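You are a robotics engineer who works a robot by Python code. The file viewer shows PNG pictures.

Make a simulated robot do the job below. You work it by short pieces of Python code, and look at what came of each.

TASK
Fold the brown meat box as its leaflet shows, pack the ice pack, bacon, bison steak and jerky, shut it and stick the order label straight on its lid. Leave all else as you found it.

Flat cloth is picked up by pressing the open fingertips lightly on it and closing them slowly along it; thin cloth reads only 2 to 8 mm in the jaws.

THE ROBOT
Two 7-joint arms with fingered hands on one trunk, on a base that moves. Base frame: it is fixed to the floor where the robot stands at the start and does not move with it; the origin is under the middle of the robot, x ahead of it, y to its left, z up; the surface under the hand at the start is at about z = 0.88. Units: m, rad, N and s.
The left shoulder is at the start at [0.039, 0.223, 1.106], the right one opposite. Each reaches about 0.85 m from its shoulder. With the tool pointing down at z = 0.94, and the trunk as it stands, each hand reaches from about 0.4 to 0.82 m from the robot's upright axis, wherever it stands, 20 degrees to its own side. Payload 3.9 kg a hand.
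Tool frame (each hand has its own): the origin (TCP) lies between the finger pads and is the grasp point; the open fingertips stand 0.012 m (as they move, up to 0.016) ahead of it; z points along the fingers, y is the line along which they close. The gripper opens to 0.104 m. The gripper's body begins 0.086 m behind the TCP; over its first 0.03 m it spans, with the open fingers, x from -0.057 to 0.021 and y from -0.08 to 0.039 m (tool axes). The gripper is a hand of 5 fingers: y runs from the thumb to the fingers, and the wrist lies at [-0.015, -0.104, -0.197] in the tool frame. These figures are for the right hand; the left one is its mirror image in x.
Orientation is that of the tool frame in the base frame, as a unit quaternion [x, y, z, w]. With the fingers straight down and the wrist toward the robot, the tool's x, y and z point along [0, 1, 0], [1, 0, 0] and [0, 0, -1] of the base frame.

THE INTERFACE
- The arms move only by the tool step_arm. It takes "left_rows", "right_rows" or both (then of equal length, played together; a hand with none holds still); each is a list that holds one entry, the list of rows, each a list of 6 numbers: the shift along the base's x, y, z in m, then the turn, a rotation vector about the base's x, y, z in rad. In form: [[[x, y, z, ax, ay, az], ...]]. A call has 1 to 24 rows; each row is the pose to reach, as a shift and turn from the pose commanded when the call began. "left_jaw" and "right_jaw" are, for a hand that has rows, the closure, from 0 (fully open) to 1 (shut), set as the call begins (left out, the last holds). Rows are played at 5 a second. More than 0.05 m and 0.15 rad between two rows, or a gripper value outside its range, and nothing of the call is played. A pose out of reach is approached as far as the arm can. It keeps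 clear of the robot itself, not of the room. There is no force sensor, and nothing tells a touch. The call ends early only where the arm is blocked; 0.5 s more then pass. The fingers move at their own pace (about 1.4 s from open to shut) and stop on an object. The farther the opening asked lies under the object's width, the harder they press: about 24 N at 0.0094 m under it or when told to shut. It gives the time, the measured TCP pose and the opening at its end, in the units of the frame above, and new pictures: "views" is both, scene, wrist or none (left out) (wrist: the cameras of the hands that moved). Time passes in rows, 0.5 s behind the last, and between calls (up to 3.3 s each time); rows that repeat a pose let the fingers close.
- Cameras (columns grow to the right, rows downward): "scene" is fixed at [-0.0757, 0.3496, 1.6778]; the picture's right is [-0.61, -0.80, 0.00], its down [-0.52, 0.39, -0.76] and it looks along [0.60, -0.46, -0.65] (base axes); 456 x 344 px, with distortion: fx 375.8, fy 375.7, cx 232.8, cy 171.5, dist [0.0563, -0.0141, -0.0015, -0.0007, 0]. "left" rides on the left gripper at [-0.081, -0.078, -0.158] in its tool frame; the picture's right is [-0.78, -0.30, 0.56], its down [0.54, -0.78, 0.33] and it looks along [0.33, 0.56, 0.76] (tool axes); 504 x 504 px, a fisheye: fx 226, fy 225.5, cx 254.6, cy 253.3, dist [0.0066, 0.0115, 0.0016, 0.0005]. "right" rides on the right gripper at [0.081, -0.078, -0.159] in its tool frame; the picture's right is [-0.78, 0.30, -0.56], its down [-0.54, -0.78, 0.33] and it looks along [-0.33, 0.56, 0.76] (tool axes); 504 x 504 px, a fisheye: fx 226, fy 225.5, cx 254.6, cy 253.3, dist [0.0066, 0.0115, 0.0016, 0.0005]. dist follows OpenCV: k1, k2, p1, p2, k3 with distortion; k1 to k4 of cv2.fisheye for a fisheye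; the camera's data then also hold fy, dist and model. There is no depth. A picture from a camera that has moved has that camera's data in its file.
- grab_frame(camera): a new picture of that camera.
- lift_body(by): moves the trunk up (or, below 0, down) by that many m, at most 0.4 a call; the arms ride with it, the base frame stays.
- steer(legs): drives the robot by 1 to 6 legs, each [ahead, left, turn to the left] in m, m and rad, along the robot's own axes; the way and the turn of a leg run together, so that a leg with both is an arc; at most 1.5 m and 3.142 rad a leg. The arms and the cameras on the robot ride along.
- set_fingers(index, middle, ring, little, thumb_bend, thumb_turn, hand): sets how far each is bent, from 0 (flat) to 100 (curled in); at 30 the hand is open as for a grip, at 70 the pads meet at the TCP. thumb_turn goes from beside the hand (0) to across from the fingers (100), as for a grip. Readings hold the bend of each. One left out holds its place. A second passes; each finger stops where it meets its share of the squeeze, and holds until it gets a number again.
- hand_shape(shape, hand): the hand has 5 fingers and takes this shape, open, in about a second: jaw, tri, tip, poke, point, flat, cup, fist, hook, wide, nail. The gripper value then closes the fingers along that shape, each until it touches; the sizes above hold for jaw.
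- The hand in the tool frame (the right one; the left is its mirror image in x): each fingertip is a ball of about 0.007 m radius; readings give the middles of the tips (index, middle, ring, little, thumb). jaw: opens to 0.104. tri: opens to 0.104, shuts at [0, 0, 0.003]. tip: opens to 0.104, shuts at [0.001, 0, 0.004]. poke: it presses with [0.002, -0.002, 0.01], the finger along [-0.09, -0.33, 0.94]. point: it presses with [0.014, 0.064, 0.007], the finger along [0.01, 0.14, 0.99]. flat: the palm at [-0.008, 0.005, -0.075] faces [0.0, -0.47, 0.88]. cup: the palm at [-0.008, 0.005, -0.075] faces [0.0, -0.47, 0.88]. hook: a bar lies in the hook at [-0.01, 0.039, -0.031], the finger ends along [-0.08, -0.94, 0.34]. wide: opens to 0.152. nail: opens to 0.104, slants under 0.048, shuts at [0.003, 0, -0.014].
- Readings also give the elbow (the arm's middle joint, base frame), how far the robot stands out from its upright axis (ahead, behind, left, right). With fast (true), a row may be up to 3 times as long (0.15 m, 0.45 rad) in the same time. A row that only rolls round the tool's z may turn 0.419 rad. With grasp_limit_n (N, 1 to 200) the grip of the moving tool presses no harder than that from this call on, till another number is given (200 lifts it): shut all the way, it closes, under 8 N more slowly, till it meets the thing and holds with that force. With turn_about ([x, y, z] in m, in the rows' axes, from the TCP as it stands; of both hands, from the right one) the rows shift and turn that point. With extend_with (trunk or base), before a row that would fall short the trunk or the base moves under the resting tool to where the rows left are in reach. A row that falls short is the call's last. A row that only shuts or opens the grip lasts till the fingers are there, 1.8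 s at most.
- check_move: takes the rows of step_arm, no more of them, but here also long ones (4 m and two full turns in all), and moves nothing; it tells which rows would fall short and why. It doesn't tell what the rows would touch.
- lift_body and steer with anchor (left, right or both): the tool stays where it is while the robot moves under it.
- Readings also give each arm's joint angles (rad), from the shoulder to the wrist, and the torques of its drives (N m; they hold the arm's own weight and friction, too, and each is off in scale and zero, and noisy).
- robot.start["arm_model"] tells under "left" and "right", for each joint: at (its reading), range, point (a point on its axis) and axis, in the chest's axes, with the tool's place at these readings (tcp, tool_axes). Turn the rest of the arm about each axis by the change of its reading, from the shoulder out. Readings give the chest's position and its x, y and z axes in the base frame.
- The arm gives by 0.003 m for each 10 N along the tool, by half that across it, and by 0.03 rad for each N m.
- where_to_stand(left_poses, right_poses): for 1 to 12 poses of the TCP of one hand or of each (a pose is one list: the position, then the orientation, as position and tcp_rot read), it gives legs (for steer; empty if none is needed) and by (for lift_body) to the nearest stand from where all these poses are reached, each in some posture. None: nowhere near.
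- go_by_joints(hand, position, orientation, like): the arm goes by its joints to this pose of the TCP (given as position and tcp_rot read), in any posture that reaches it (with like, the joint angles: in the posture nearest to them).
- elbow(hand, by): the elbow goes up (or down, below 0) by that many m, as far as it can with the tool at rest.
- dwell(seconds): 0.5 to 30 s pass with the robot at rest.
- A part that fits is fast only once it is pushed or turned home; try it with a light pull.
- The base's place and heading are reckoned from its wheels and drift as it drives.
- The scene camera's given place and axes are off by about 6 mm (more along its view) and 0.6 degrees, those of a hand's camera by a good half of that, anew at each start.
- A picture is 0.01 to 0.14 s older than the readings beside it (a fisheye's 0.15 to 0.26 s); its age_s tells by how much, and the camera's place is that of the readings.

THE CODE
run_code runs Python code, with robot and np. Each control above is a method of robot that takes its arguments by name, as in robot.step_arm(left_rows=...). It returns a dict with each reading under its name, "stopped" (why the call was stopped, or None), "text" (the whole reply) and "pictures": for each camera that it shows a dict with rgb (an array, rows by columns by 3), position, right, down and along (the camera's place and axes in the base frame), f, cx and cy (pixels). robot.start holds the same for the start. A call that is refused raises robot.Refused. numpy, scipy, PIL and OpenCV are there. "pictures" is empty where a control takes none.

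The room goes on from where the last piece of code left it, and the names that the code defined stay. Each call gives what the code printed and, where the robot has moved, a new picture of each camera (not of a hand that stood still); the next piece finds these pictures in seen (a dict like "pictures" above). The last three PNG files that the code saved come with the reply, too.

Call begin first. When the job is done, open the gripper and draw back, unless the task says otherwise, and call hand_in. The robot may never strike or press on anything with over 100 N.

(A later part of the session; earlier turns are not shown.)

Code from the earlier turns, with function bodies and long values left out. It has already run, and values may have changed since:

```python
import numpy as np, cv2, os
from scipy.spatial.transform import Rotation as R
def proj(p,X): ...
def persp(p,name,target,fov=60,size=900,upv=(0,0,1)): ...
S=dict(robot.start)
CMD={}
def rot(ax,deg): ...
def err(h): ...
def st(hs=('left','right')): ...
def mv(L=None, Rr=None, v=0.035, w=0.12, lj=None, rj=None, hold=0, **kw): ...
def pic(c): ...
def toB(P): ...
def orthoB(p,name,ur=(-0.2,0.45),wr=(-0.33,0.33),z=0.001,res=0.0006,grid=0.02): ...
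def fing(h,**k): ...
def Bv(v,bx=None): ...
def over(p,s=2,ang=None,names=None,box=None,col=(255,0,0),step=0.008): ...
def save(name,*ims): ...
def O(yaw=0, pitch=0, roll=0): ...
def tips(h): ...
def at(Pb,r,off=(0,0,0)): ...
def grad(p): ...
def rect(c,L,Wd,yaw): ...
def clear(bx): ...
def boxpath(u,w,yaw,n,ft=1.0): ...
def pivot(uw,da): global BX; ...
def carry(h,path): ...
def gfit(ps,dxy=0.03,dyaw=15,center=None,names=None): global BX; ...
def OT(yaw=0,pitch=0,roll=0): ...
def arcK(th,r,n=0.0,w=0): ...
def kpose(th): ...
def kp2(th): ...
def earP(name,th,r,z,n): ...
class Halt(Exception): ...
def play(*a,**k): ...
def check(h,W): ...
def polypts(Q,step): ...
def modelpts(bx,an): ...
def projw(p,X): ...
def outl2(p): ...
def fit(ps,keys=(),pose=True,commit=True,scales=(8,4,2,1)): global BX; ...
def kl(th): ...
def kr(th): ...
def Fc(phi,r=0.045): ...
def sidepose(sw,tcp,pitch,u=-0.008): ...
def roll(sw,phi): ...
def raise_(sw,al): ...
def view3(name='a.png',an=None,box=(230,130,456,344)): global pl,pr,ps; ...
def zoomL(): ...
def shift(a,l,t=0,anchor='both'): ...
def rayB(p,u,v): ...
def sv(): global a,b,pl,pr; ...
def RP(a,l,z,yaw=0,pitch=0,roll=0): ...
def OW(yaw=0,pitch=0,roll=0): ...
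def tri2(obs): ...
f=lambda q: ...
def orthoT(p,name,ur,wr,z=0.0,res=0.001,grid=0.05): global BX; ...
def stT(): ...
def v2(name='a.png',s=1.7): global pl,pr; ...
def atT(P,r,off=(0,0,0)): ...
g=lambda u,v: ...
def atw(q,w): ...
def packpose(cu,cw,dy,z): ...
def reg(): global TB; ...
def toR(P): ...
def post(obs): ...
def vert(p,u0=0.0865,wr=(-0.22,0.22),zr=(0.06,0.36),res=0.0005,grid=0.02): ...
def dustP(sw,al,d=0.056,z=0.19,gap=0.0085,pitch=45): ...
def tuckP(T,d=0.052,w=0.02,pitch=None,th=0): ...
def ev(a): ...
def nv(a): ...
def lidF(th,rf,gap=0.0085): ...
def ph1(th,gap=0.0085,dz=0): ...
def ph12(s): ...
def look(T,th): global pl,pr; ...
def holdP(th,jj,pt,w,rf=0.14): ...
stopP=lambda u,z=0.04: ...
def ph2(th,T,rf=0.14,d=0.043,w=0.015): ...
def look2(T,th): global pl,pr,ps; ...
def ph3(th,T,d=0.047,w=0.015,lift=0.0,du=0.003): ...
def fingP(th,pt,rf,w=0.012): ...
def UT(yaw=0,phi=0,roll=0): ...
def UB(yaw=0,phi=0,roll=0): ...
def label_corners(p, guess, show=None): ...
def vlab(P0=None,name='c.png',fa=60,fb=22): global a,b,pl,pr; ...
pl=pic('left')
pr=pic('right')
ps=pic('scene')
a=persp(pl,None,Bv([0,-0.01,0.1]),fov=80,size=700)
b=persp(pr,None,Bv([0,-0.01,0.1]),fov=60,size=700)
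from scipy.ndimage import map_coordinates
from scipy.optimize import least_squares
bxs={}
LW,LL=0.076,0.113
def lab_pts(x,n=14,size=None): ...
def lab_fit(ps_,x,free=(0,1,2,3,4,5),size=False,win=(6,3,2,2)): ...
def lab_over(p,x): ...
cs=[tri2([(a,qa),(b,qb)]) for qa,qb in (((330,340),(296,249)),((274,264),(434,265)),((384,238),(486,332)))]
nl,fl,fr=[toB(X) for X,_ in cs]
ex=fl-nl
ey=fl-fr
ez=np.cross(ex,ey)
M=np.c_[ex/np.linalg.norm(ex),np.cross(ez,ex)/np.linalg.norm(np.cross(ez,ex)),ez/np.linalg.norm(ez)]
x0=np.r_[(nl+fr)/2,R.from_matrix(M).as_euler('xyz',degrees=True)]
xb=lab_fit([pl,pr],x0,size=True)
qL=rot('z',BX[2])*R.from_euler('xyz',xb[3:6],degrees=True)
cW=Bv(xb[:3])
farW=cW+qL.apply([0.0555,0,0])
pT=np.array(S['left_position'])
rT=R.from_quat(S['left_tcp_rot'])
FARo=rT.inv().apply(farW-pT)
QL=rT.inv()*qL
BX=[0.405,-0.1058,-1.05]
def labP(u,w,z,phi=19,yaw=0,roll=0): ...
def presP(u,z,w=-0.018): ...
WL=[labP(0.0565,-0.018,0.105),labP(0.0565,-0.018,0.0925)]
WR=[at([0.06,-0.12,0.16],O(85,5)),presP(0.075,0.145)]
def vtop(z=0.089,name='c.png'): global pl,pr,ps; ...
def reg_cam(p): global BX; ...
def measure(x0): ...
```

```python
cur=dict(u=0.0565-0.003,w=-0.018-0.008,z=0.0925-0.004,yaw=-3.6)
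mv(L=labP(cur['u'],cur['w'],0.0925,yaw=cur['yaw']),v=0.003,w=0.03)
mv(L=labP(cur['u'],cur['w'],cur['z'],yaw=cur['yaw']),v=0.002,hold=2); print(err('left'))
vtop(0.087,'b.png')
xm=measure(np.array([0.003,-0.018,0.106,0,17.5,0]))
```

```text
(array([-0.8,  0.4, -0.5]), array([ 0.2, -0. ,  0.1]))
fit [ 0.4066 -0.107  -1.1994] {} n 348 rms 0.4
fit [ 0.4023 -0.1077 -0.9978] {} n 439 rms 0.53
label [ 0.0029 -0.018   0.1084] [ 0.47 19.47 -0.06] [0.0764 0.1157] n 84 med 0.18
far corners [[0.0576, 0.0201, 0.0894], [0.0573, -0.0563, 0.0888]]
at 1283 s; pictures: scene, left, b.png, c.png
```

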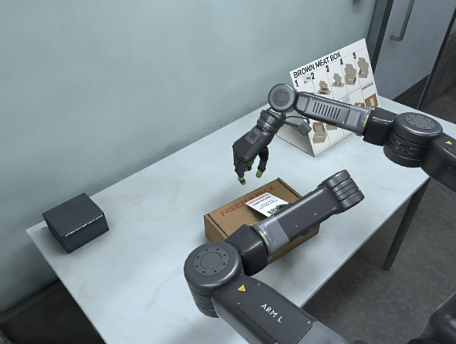

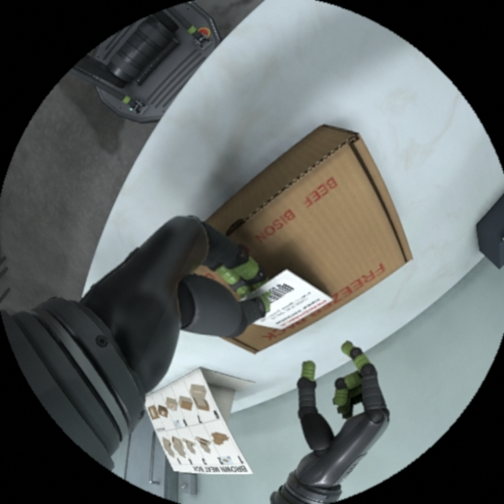

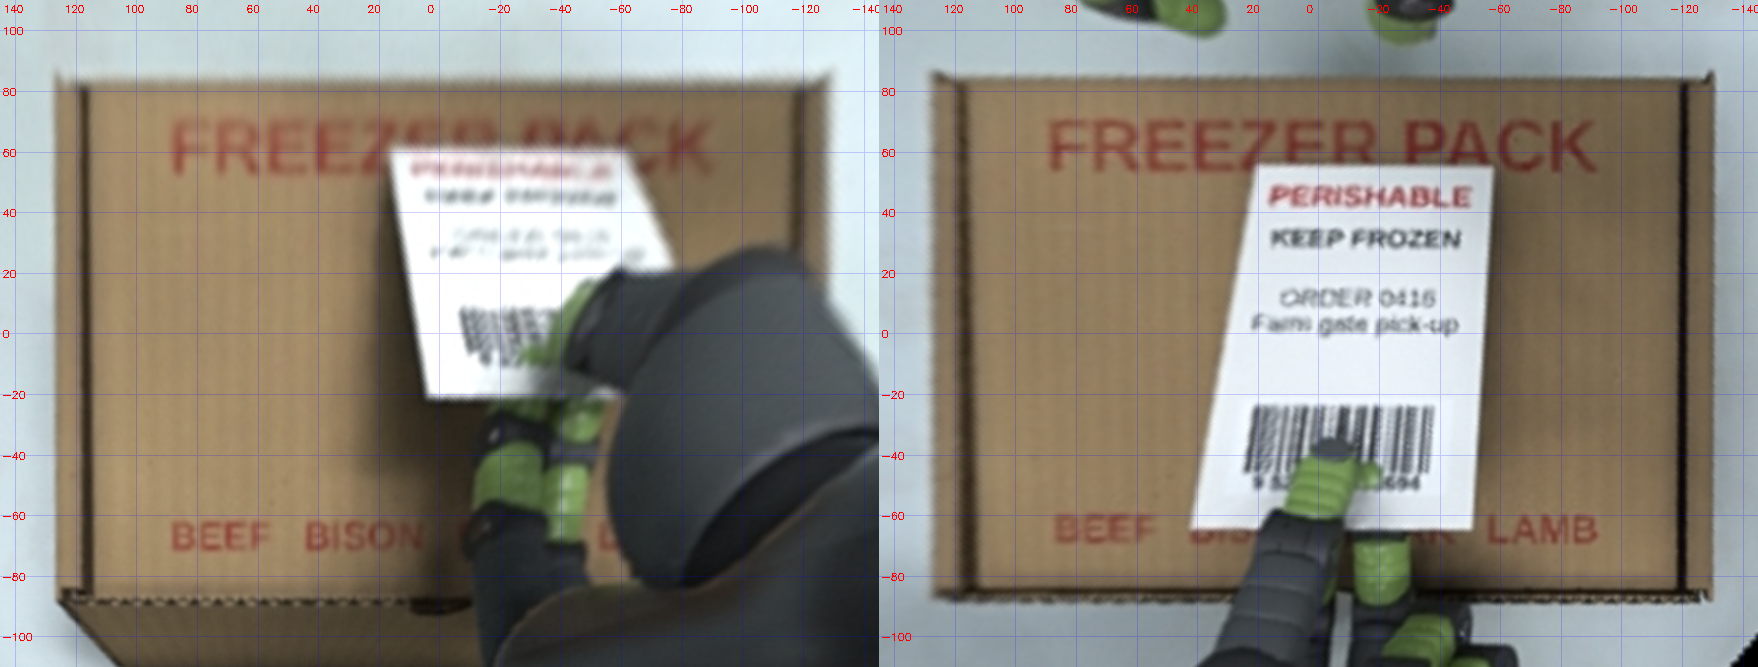

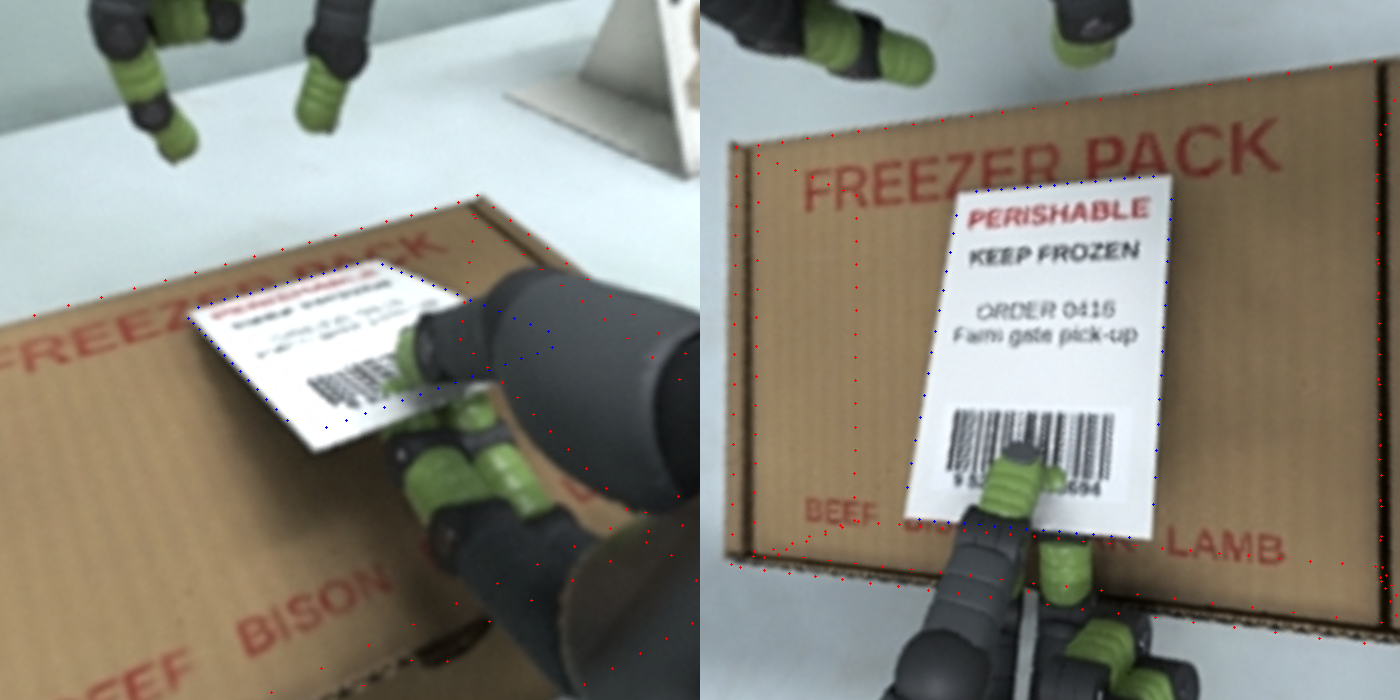

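```python
st()
print(cur)
print(tips('left')); print(tips('right'))
```

```text
left [0.3601, -0.1237, 1.0001] err [-0.8  0.4 -0.5] [ 0.2 -0.   0.1] open 0.0001 q [1.41, 0.2, -1.47, 1.84, 0.86, -1.68, -1.63] el [0.2115, 0.1697, 1.1412]
right [0.4795, -0.1242, 1.0273] err [-2.2  1.1  0.3] [ 0.1 -0.  -0. ] open 0.0342 q [1.61, 0.14, -1.48, 0.64, 2.07, -1.32, -1.09] el [0.2117, -0.3523, 1.2071]
{'u': 0.0535, 'w': -0.026, 'z': 0.0885, 'yaw': -3.6}
[[ 0.36238791 -0.11490821  0.99402383]
 [ 0.36191728 -0.13251744  0.99454661]
 [ 0.29893821 -0.14635321  1.02733834]
 [ 0.29400676 -0.15827564  1.03090436]
 [ 0.36570079 -0.12414149  1.00367998]]
[[ 0.48058478 -0.10041554  1.02314758]
 [ 0.48879476 -0.12830145  1.0742924 ]
 [ 0.50388858 -0.13253768  1.08208476]
 [ 0.51392494 -0.13399476  1.08878241]
 [ 0.47820783 -0.14996196  1.02434844]]
at 1283 s; pictures: none, as the robot has not moved
```

```python
vtop(0.089,'c.png')
save('b.png',pl['rgb'],pr['rgb'],ps['rgb'])
print([toB(t).round(4).tolist() for t in tips('left')]); print([toB(t).round(4).tolist() for t in tips('right')])
```

```text
[[-0.0424, -0.0099, 0.116], [-0.0426, -0.0275, 0.1165], [-0.1053, -0.0425, 0.1493], [-0.11, -0.0545, 0.1529], [-0.039, -0.0191, 0.1257]]
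[[0.0755, 0.0068, 0.1451], [0.0842, -0.021, 0.1963], [0.0994, -0.0249, 0.2041], [0.1094, -0.0262, 0.2108], [0.074, -0.0428, 0.1463]]
at 1283 s; pictures: c.png, b.png
```

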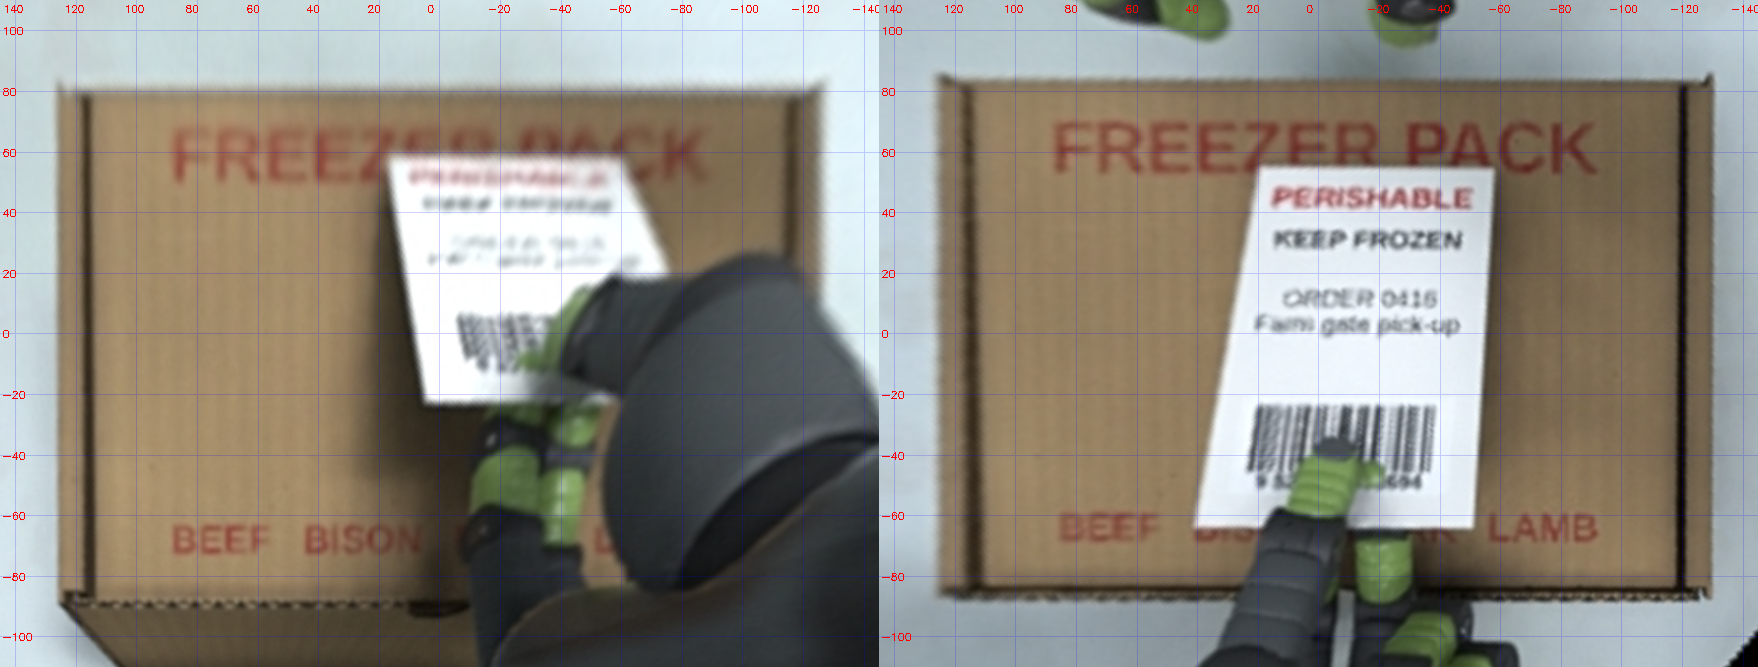

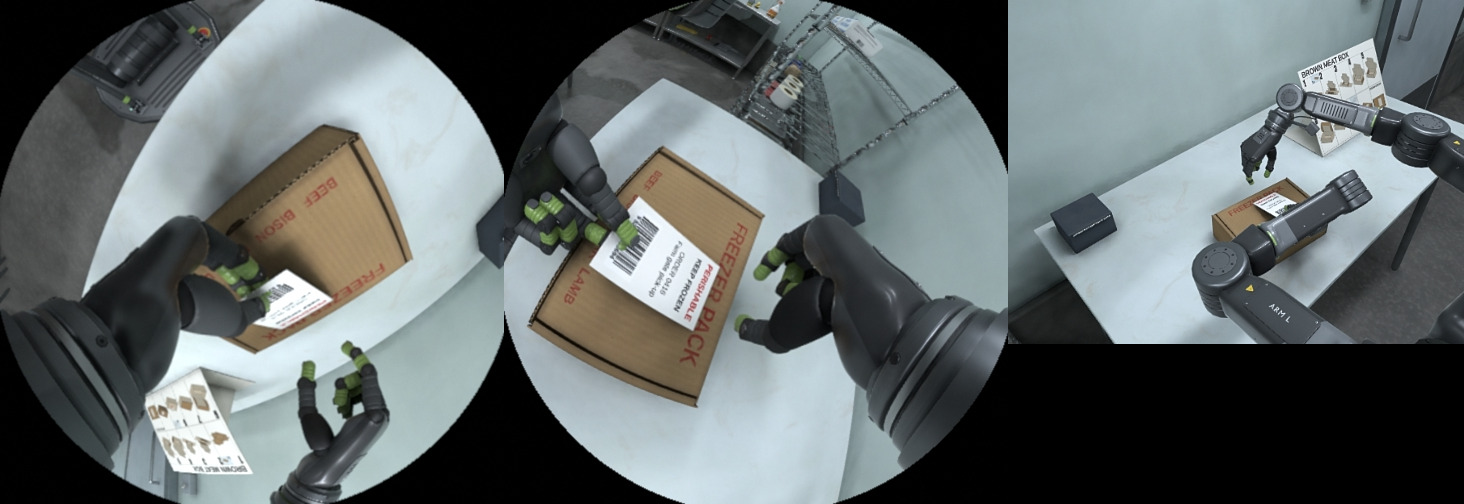

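```python
cur['z']=0.0860
Lp=labP(cur['u'],cur['w'],cur['z'],yaw=cur['yaw'])
Rp=presP(0.051,0.112)
check('left',[Lp]); check('right',[Rp])
mv(L=Lp,Rr=Rp,v=0.01,hold=2)
st()
print([toB(t).round(4).tolist() for t in tips('left')]); print([toB(t).round(4).tolist() for t in tips('right')])
vtop(0.087,'c.png')
save('b.png',persp(pr,None,Bv([0.02,-0.018,0.095]),fov=50,size=700,upv=Bv([1,0,0])-Bv([0,0,0]))['rgb'],persp(pl,None,Bv([0.02,-0.018,0.095]),fov=50,size=700)['rgb'])
```

```text
left [0.3598, -0.1236, 0.9999] err [-1.1  0.5  1.8] [ 0.2 -0.1  0.1] open 0.0001 q [1.41, 0.2, -1.47, 1.84, 0.86, -1.68, -1.62] el [0.2118, 0.1686, 1.141]
right [0.4561, -0.1253, 0.9948] err [-1.6 -0.5  0.8] [ 0.1 -0.  -0. ] open 0.0342 q [1.55, 0.26, -1.49, 0.89, 2.03, -1.21, -0.99] el [0.2037, -0.3865, 1.1882]
[[-0.043, -0.0095, 0.1156], [-0.0429, -0.0274, 0.1163], [-0.1057, -0.0423, 0.1491], [-0.1104, -0.0544, 0.1526], [-0.0393, -0.019, 0.1255]]
[[0.0521, 0.0052, 0.1126], [0.0608, -0.0225, 0.1638], [0.076, -0.0264, 0.1716], [0.086, -0.0277, 0.1783], [0.0506, -0.0443, 0.1138]]
at 1285 s; pictures: scene, right, c.png, b.png
```

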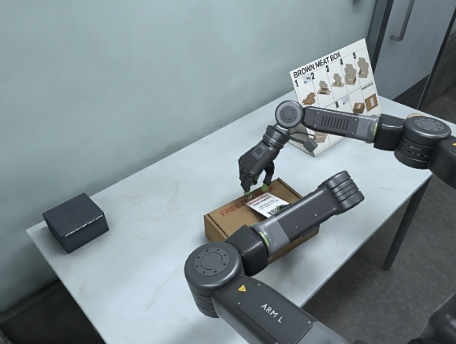

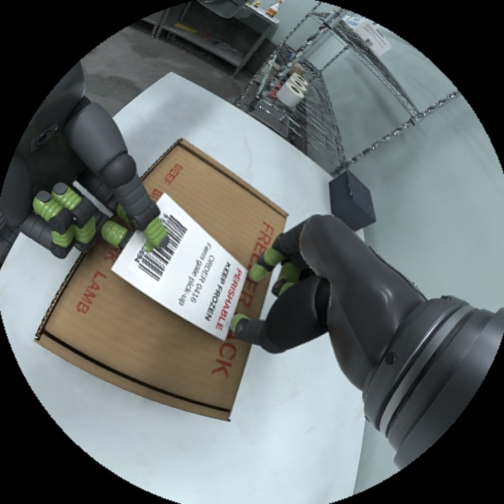

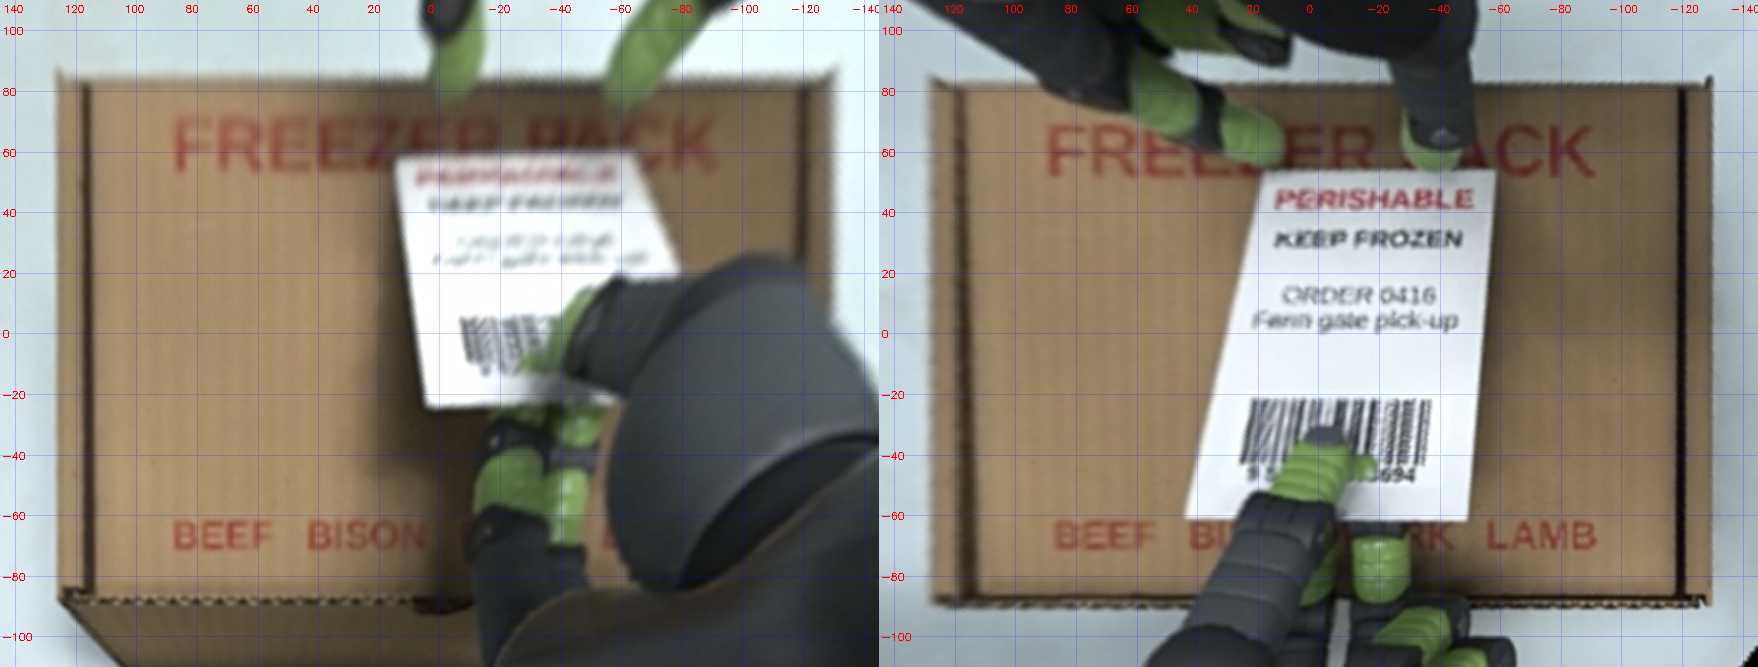

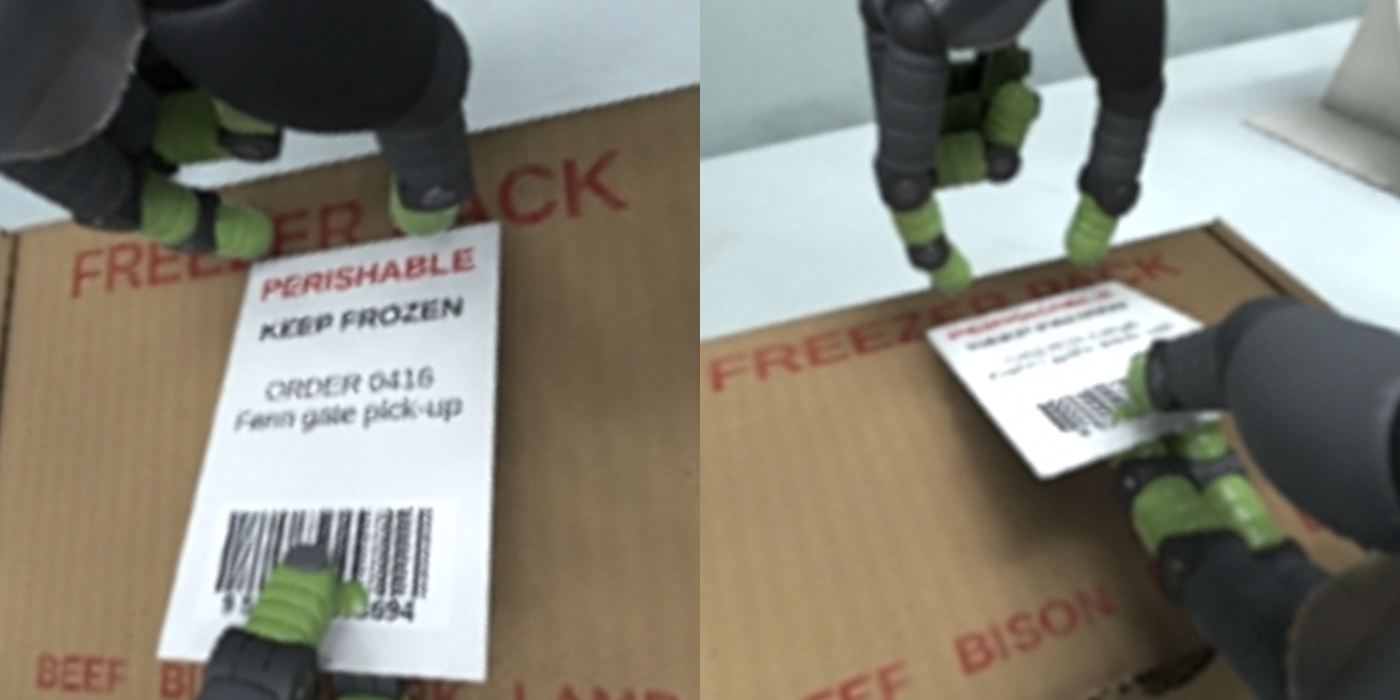

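```python
W=[presP(0.0485,0.106),presP(0.0485,0.098)]
check('right',W)
mv(Rr=W,v=0.005,hold=2)
st()
print([toB(t).round(4).tolist() for t in tips('left')]); print([toB(t).round(4).tolist() for t in tips('right')])
vtop(0.087,'c.png')
def v3(name='b.png',c=(0.02,-0.018,0.095),fov=50):
    save(name,persp(pr,None,Bv(list(c)),fov=fov,size=700,upv=Bv([1,0,0])-Bv([0,0,0]))['rgb'],persp(pl,None,Bv(list(c)),fov=fov,size=700)['rgb'])
v3()
```

```text
left [0.3597, -0.1237, 0.9999] err [-1.2  0.4  1.8] [ 0.2 -0.1  0.1] open 0.0001 q [1.41, 0.2, -1.47, 1.84, 0.86, -1.68, -1.62] el [0.2118, 0.1686, 1.141]
right [0.4526, -0.1237, 0.9808] err [-2.6  1.1  0.8] [ 0.1 -0.  -0. ] open 0.0342 q [1.53, 0.26, -1.49, 0.91, 2.01, -1.19, -0.99] el [0.2024, -0.3903, 1.1783]
[[-0.0431, -0.0096, 0.1156], [-0.043, -0.0275, 0.1163], [-0.1058, -0.0424, 0.1491], [-0.1105, -0.0545, 0.1526], [-0.0394, -0.0191, 0.1255]]
[[0.0486, 0.0068, 0.0986], [0.0573, -0.021, 0.1498], [0.0725, -0.0249, 0.1576], [0.0825, -0.0262, 0.1643], [0.0471, -0.0428, 0.0998]]
at 1286 s; pictures: scene, right, c.png, b.png
```

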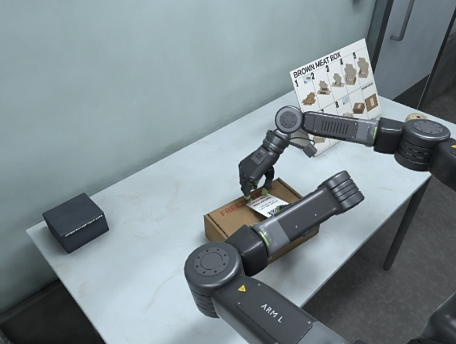

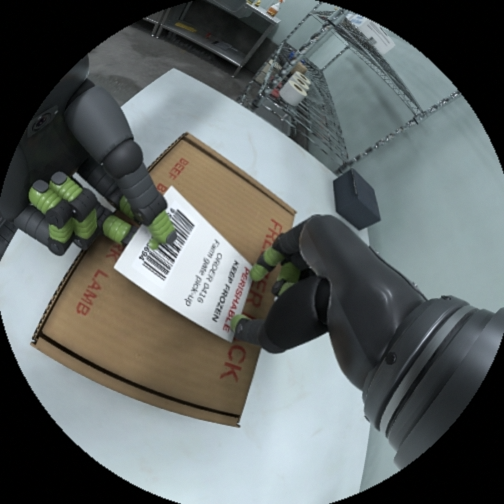

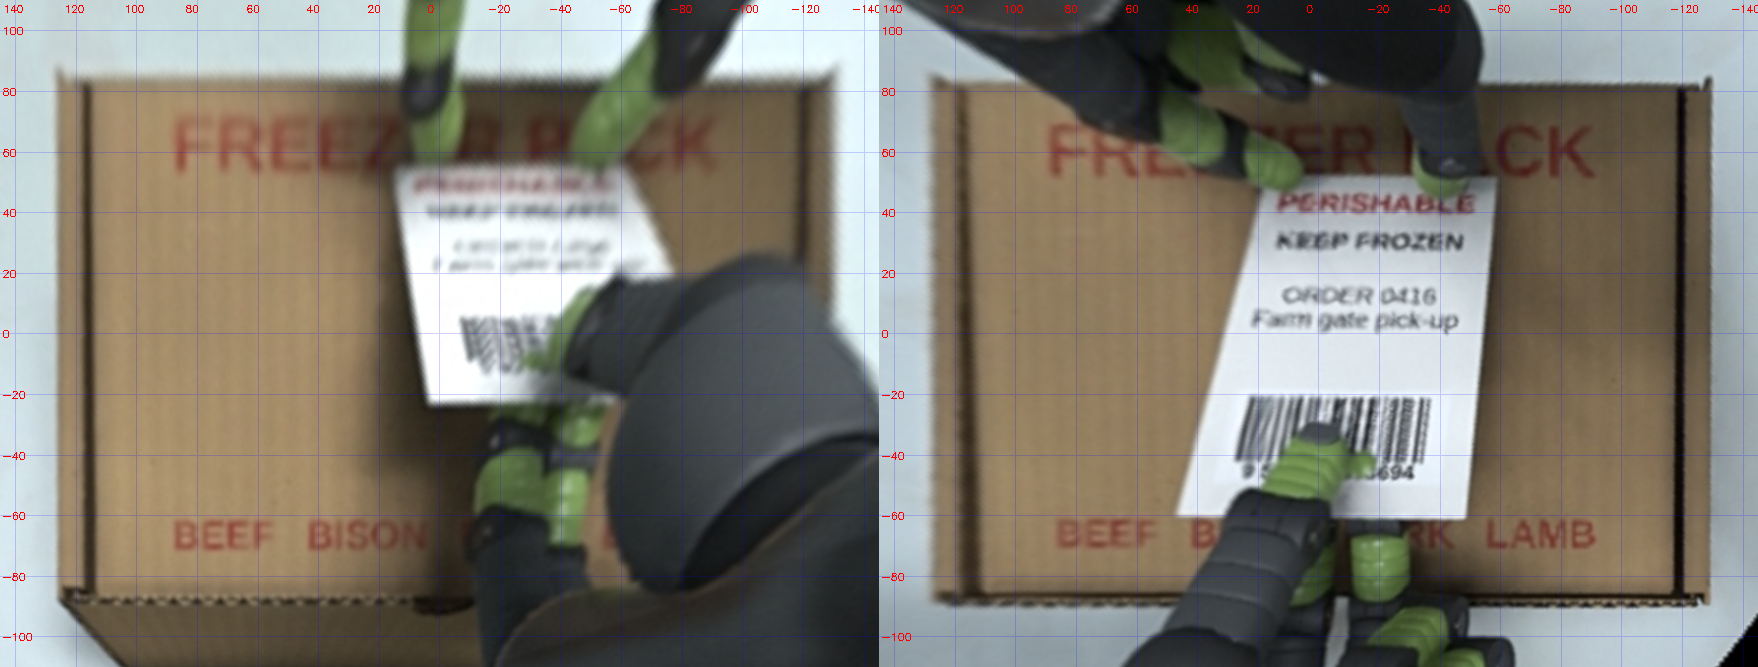

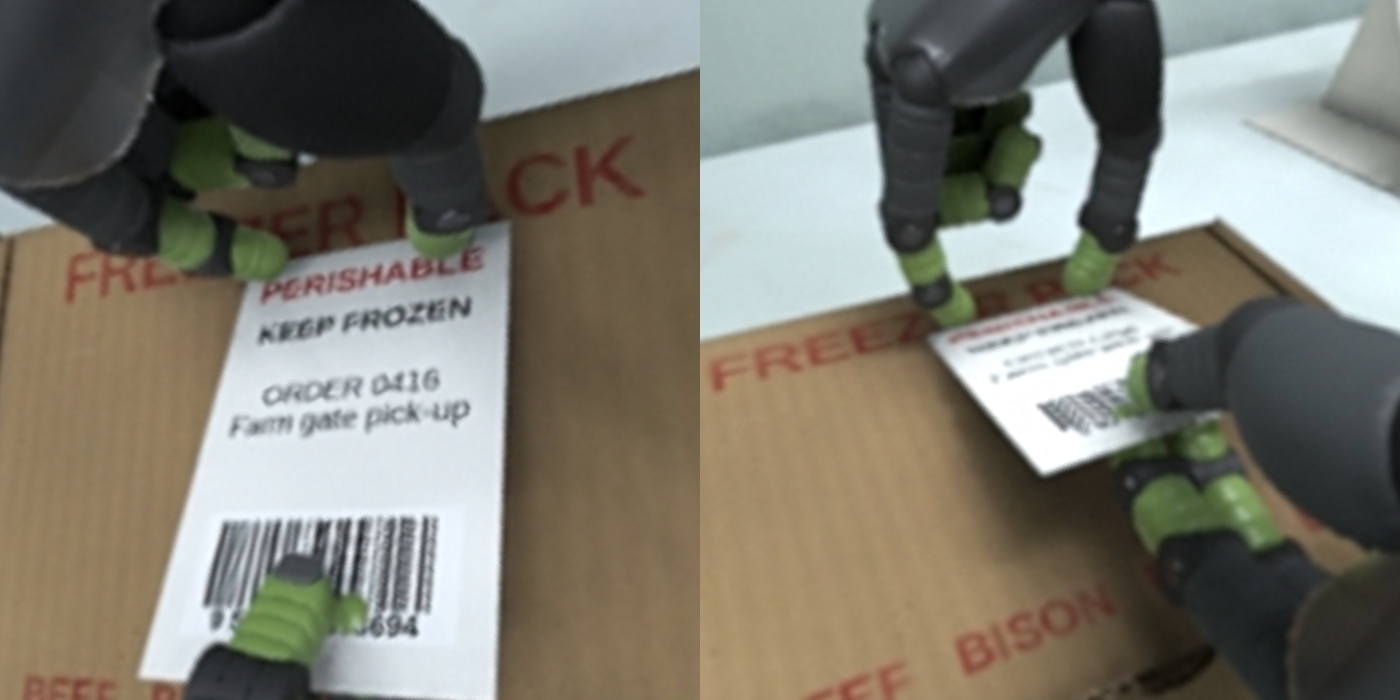

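```python
W=[presP(0.0475,0.0935)]
mv(Rr=W,v=0.003,hold=2)
st()
print([toB(t).round(4).tolist() for t in tips('left')]); print([toB(t).round(4).tolist() for t in tips('right')])
vtop(0.0865,'c.png'); v3()
```

```text
left [0.3595, -0.1236, 0.9998] err [-1.4  0.5  1.7] [ 0.2 -0.2 -0.1] open 0.0001 q [1.41, 0.2, -1.47, 1.84, 0.86, -1.68, -1.63] el [0.2118, 0.1686, 1.141]
right [0.4533, -0.1253, 0.9801] err [-0.9 -0.5  4.6] [-0.  -0.1 -0. ] open 0.0345 q [1.53, 0.26, -1.49, 0.91, 2.01, -1.19, -1.0] el [0.2031, -0.3907, 1.1787]
[[-0.0433, -0.0095, 0.1155], [-0.0432, -0.0274, 0.1162], [-0.1061, -0.0422, 0.1489], [-0.1108, -0.0542, 0.1524], [-0.0396, -0.019, 0.1254]]
[[0.0493, 0.0052, 0.0979], [0.0579, -0.0224, 0.1491], [0.0731, -0.0264, 0.1569], [0.0831, -0.0276, 0.1637], [0.048, -0.0436, 0.0993]]
at 1287 s; pictures: scene, c.png, b.png
```

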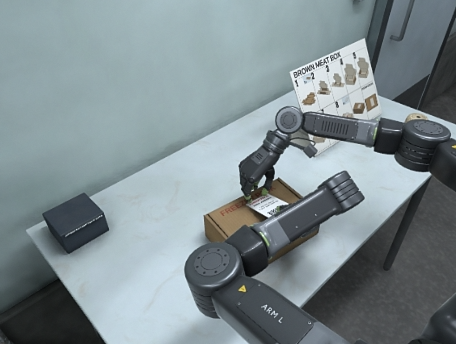

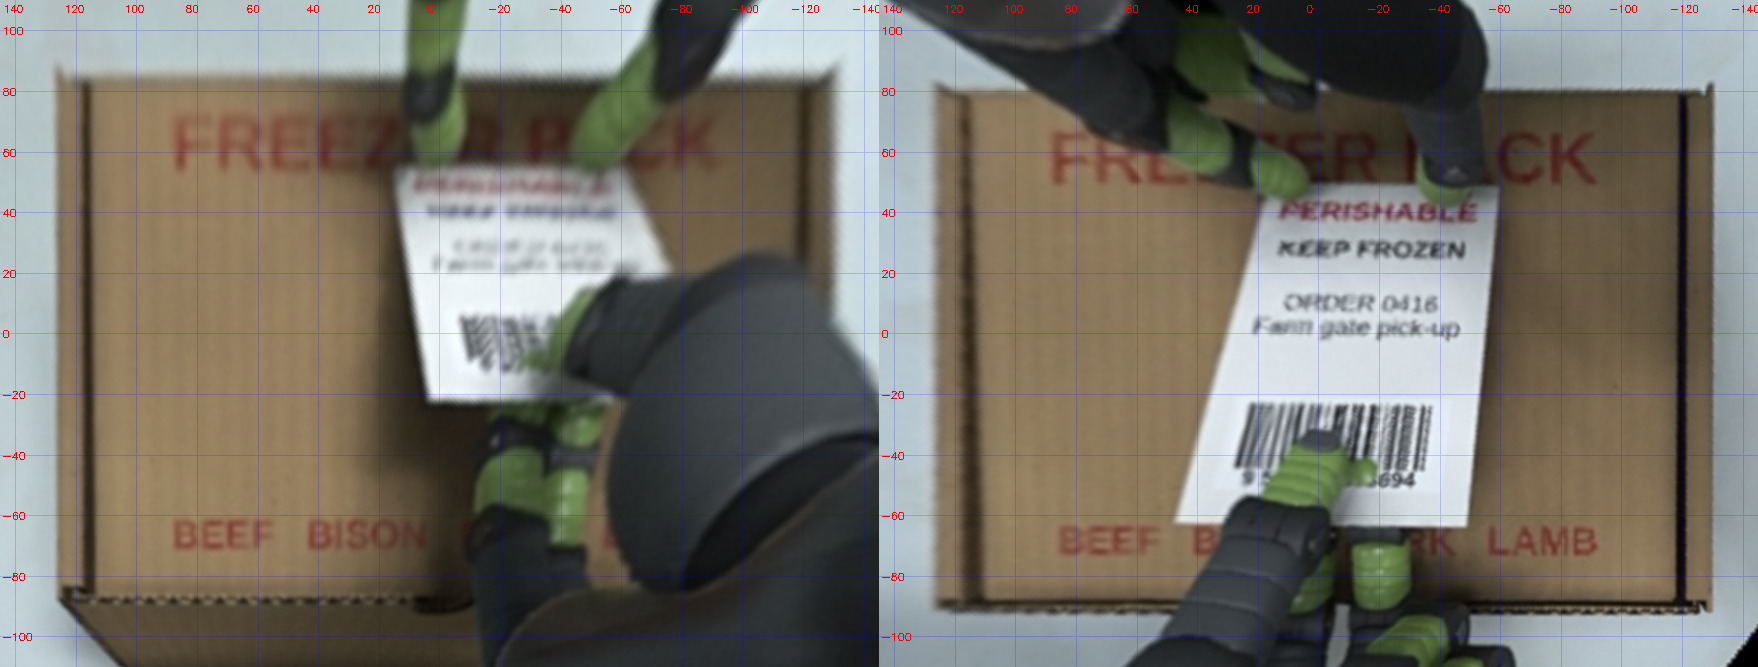

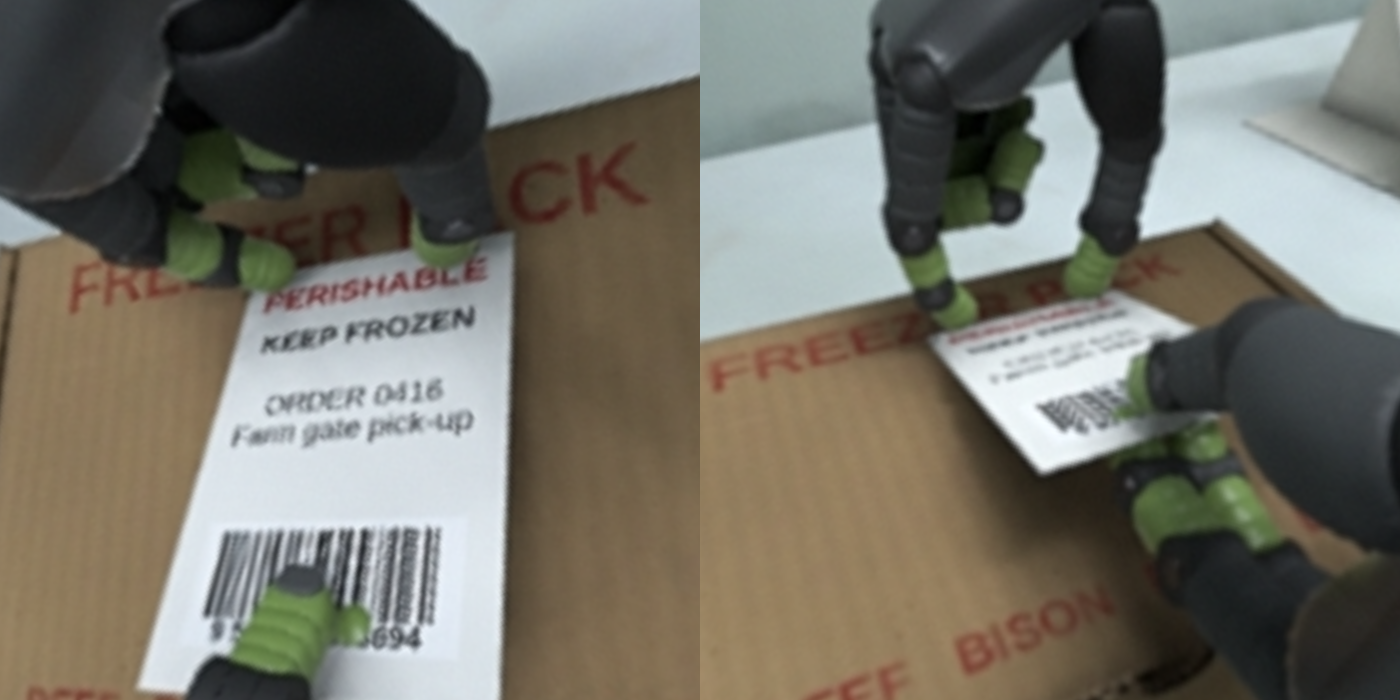

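```python
print({k:v for k,v in S.items() if 'left' in k and ('fing' in k or 'bend' in k)})
```

```text
{'left_bend': [70.0, 71.0, 100.0, 100.0, 70.0, 100.0], 'left_fingertips': [[-0.0091, 0.0054, 0.0038], [0.0088, 0.0042, 0.0041], [0.0253, -0.0036, -0.0659], [0.0374, -0.0055, -0.0713], [0.0001, -0.0054, 0.0039]]}
at 1287 s; pictures: none, as the robot has not moved
```

```python
fing('left',thumb_bend=56)
print(S['left_bend']); st()
print([toB(t).round(4).tolist() for t in tips('left')]); print([toB(t).round(4).tolist() for t in tips('right')])
vtop(0.0865,'c.png'); v3()
```

```text
[70.0, 71.0, 100.0, 100.0, 59.0, 100.0]
left [0.3598, -0.1235, 0.9999] err [-1.1  0.6  1.8] [ 0.2 -0.   0. ] open 0.0164 q [1.41, 0.2, -1.47, 1.84, 0.86, -1.68, -1.63] el [0.2118, 0.1686, 1.141]
right [0.4542, -0.1251, 0.9805] err [ 0.  -0.3  5. ] [ 0.1 -0.1 -0. ] open 0.0363 q [1.53, 0.26, -1.49, 0.91, 2.01, -1.18, -1.0] el [0.2028, -0.3923, 1.1789]
[[-0.043, -0.0094, 0.1156], [-0.0437, -0.0277, 0.1155], [-0.1056, -0.0422, 0.1492], [-0.1096, -0.0527, 0.1527], [-0.0335, -0.0212, 0.1427]]
[[0.0504, 0.0065, 0.0992], [0.0588, -0.0223, 0.1495], [0.074, -0.0263, 0.1573], [0.084, -0.0276, 0.1641], [0.048, -0.0447, 0.0989]]
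at 1288 s; pictures: scene, left, c.png, b.png
```

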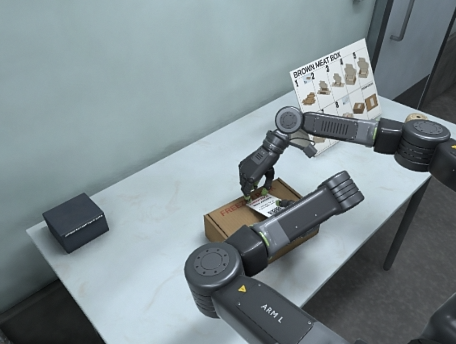

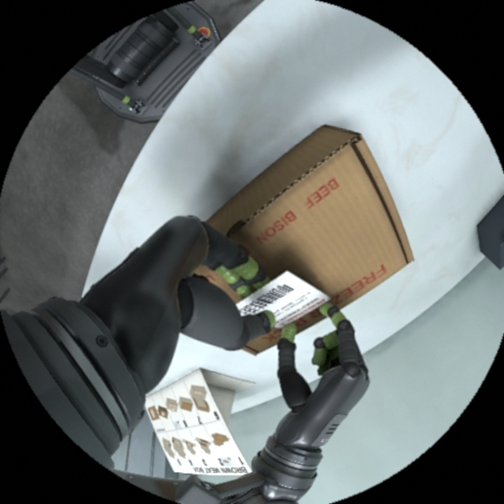

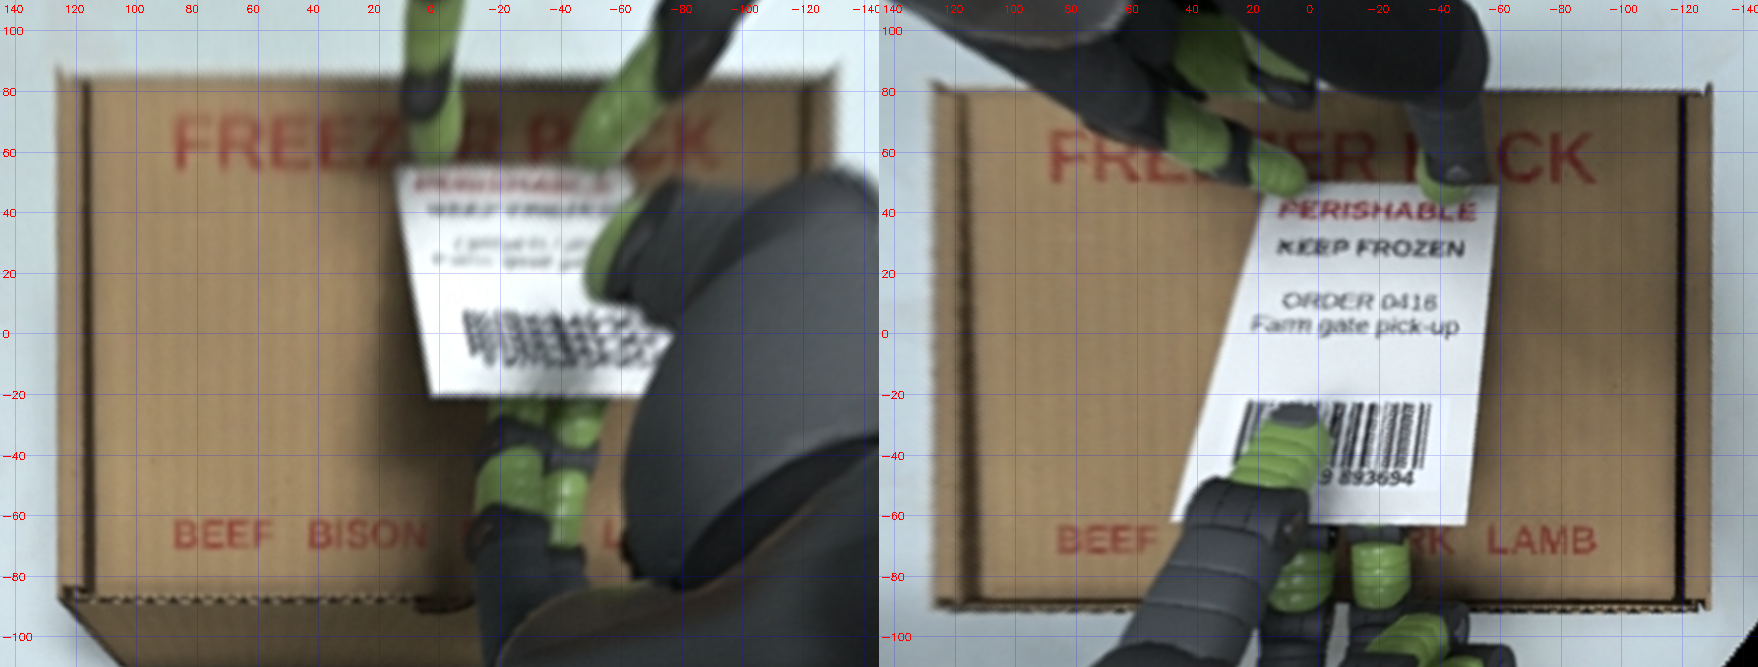

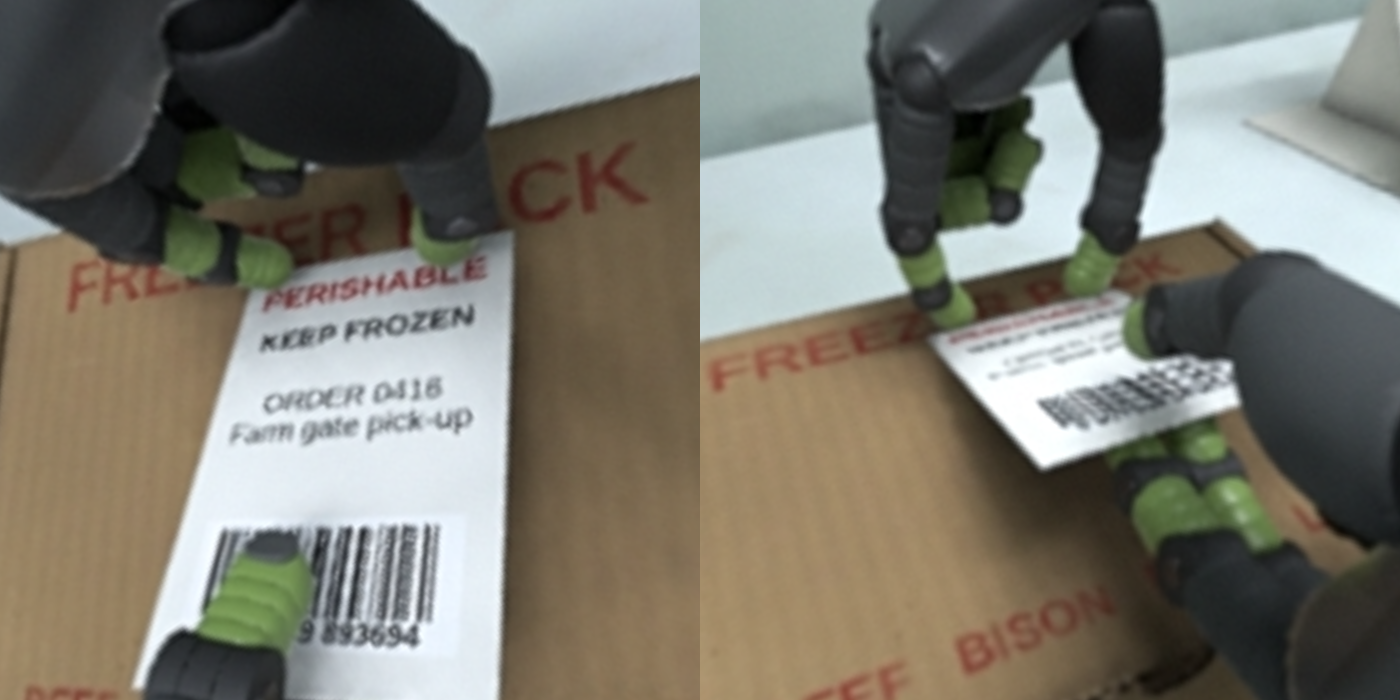

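```python
p0,r0=CMD['left']
du=Bv([1,0,0])-Bv([0,0,0])
W=[(p0-du*0.02+[0,0,0.002],r0),(p0-du*0.04+[0,0,0.003],r0)]
check('left',W)
mv(L=W,v=0.004,hold=3)
st()
print([toB(t).round(4).tolist() for t in tips('left')]); print([toB(t).round(4).tolist() for t in tips('right')])
vtop(0.0865,'c.png'); v3(c=(0,-0.018,0.09),fov=60)
```

```text
left [0.3198, -0.1237, 1.0015] err [-1.1 -0.4  0.4] [ 0.2 -0.   0. ] open 0.0186 q [1.4, 0.19, -1.48, 1.96, 0.86, -1.76, -1.52] el [0.2105, 0.1629, 1.1401]
right [0.4525, -0.125, 0.9775] err [-1.7 -0.2  2. ] [ 0.2 -0.  -0. ] open 0.0344 q [1.52, 0.27, -1.49, 0.91, 2.01, -1.18, -1.0] el [0.2017, -0.3922, 1.176]
[[-0.0823, -0.011, 0.1179], [-0.0834, -0.0282, 0.1176], [-0.1456, -0.0431, 0.1508], [-0.1496, -0.0536, 0.1543], [-0.0716, -0.0216, 0.1459]]
[[0.0487, 0.0066, 0.0962], [0.0572, -0.0224, 0.1465], [0.0724, -0.0263, 0.1543], [0.0824, -0.0276, 0.161], [0.0463, -0.0446, 0.0959]]
at 1291 s; pictures: scene, left, c.png, b.png
```

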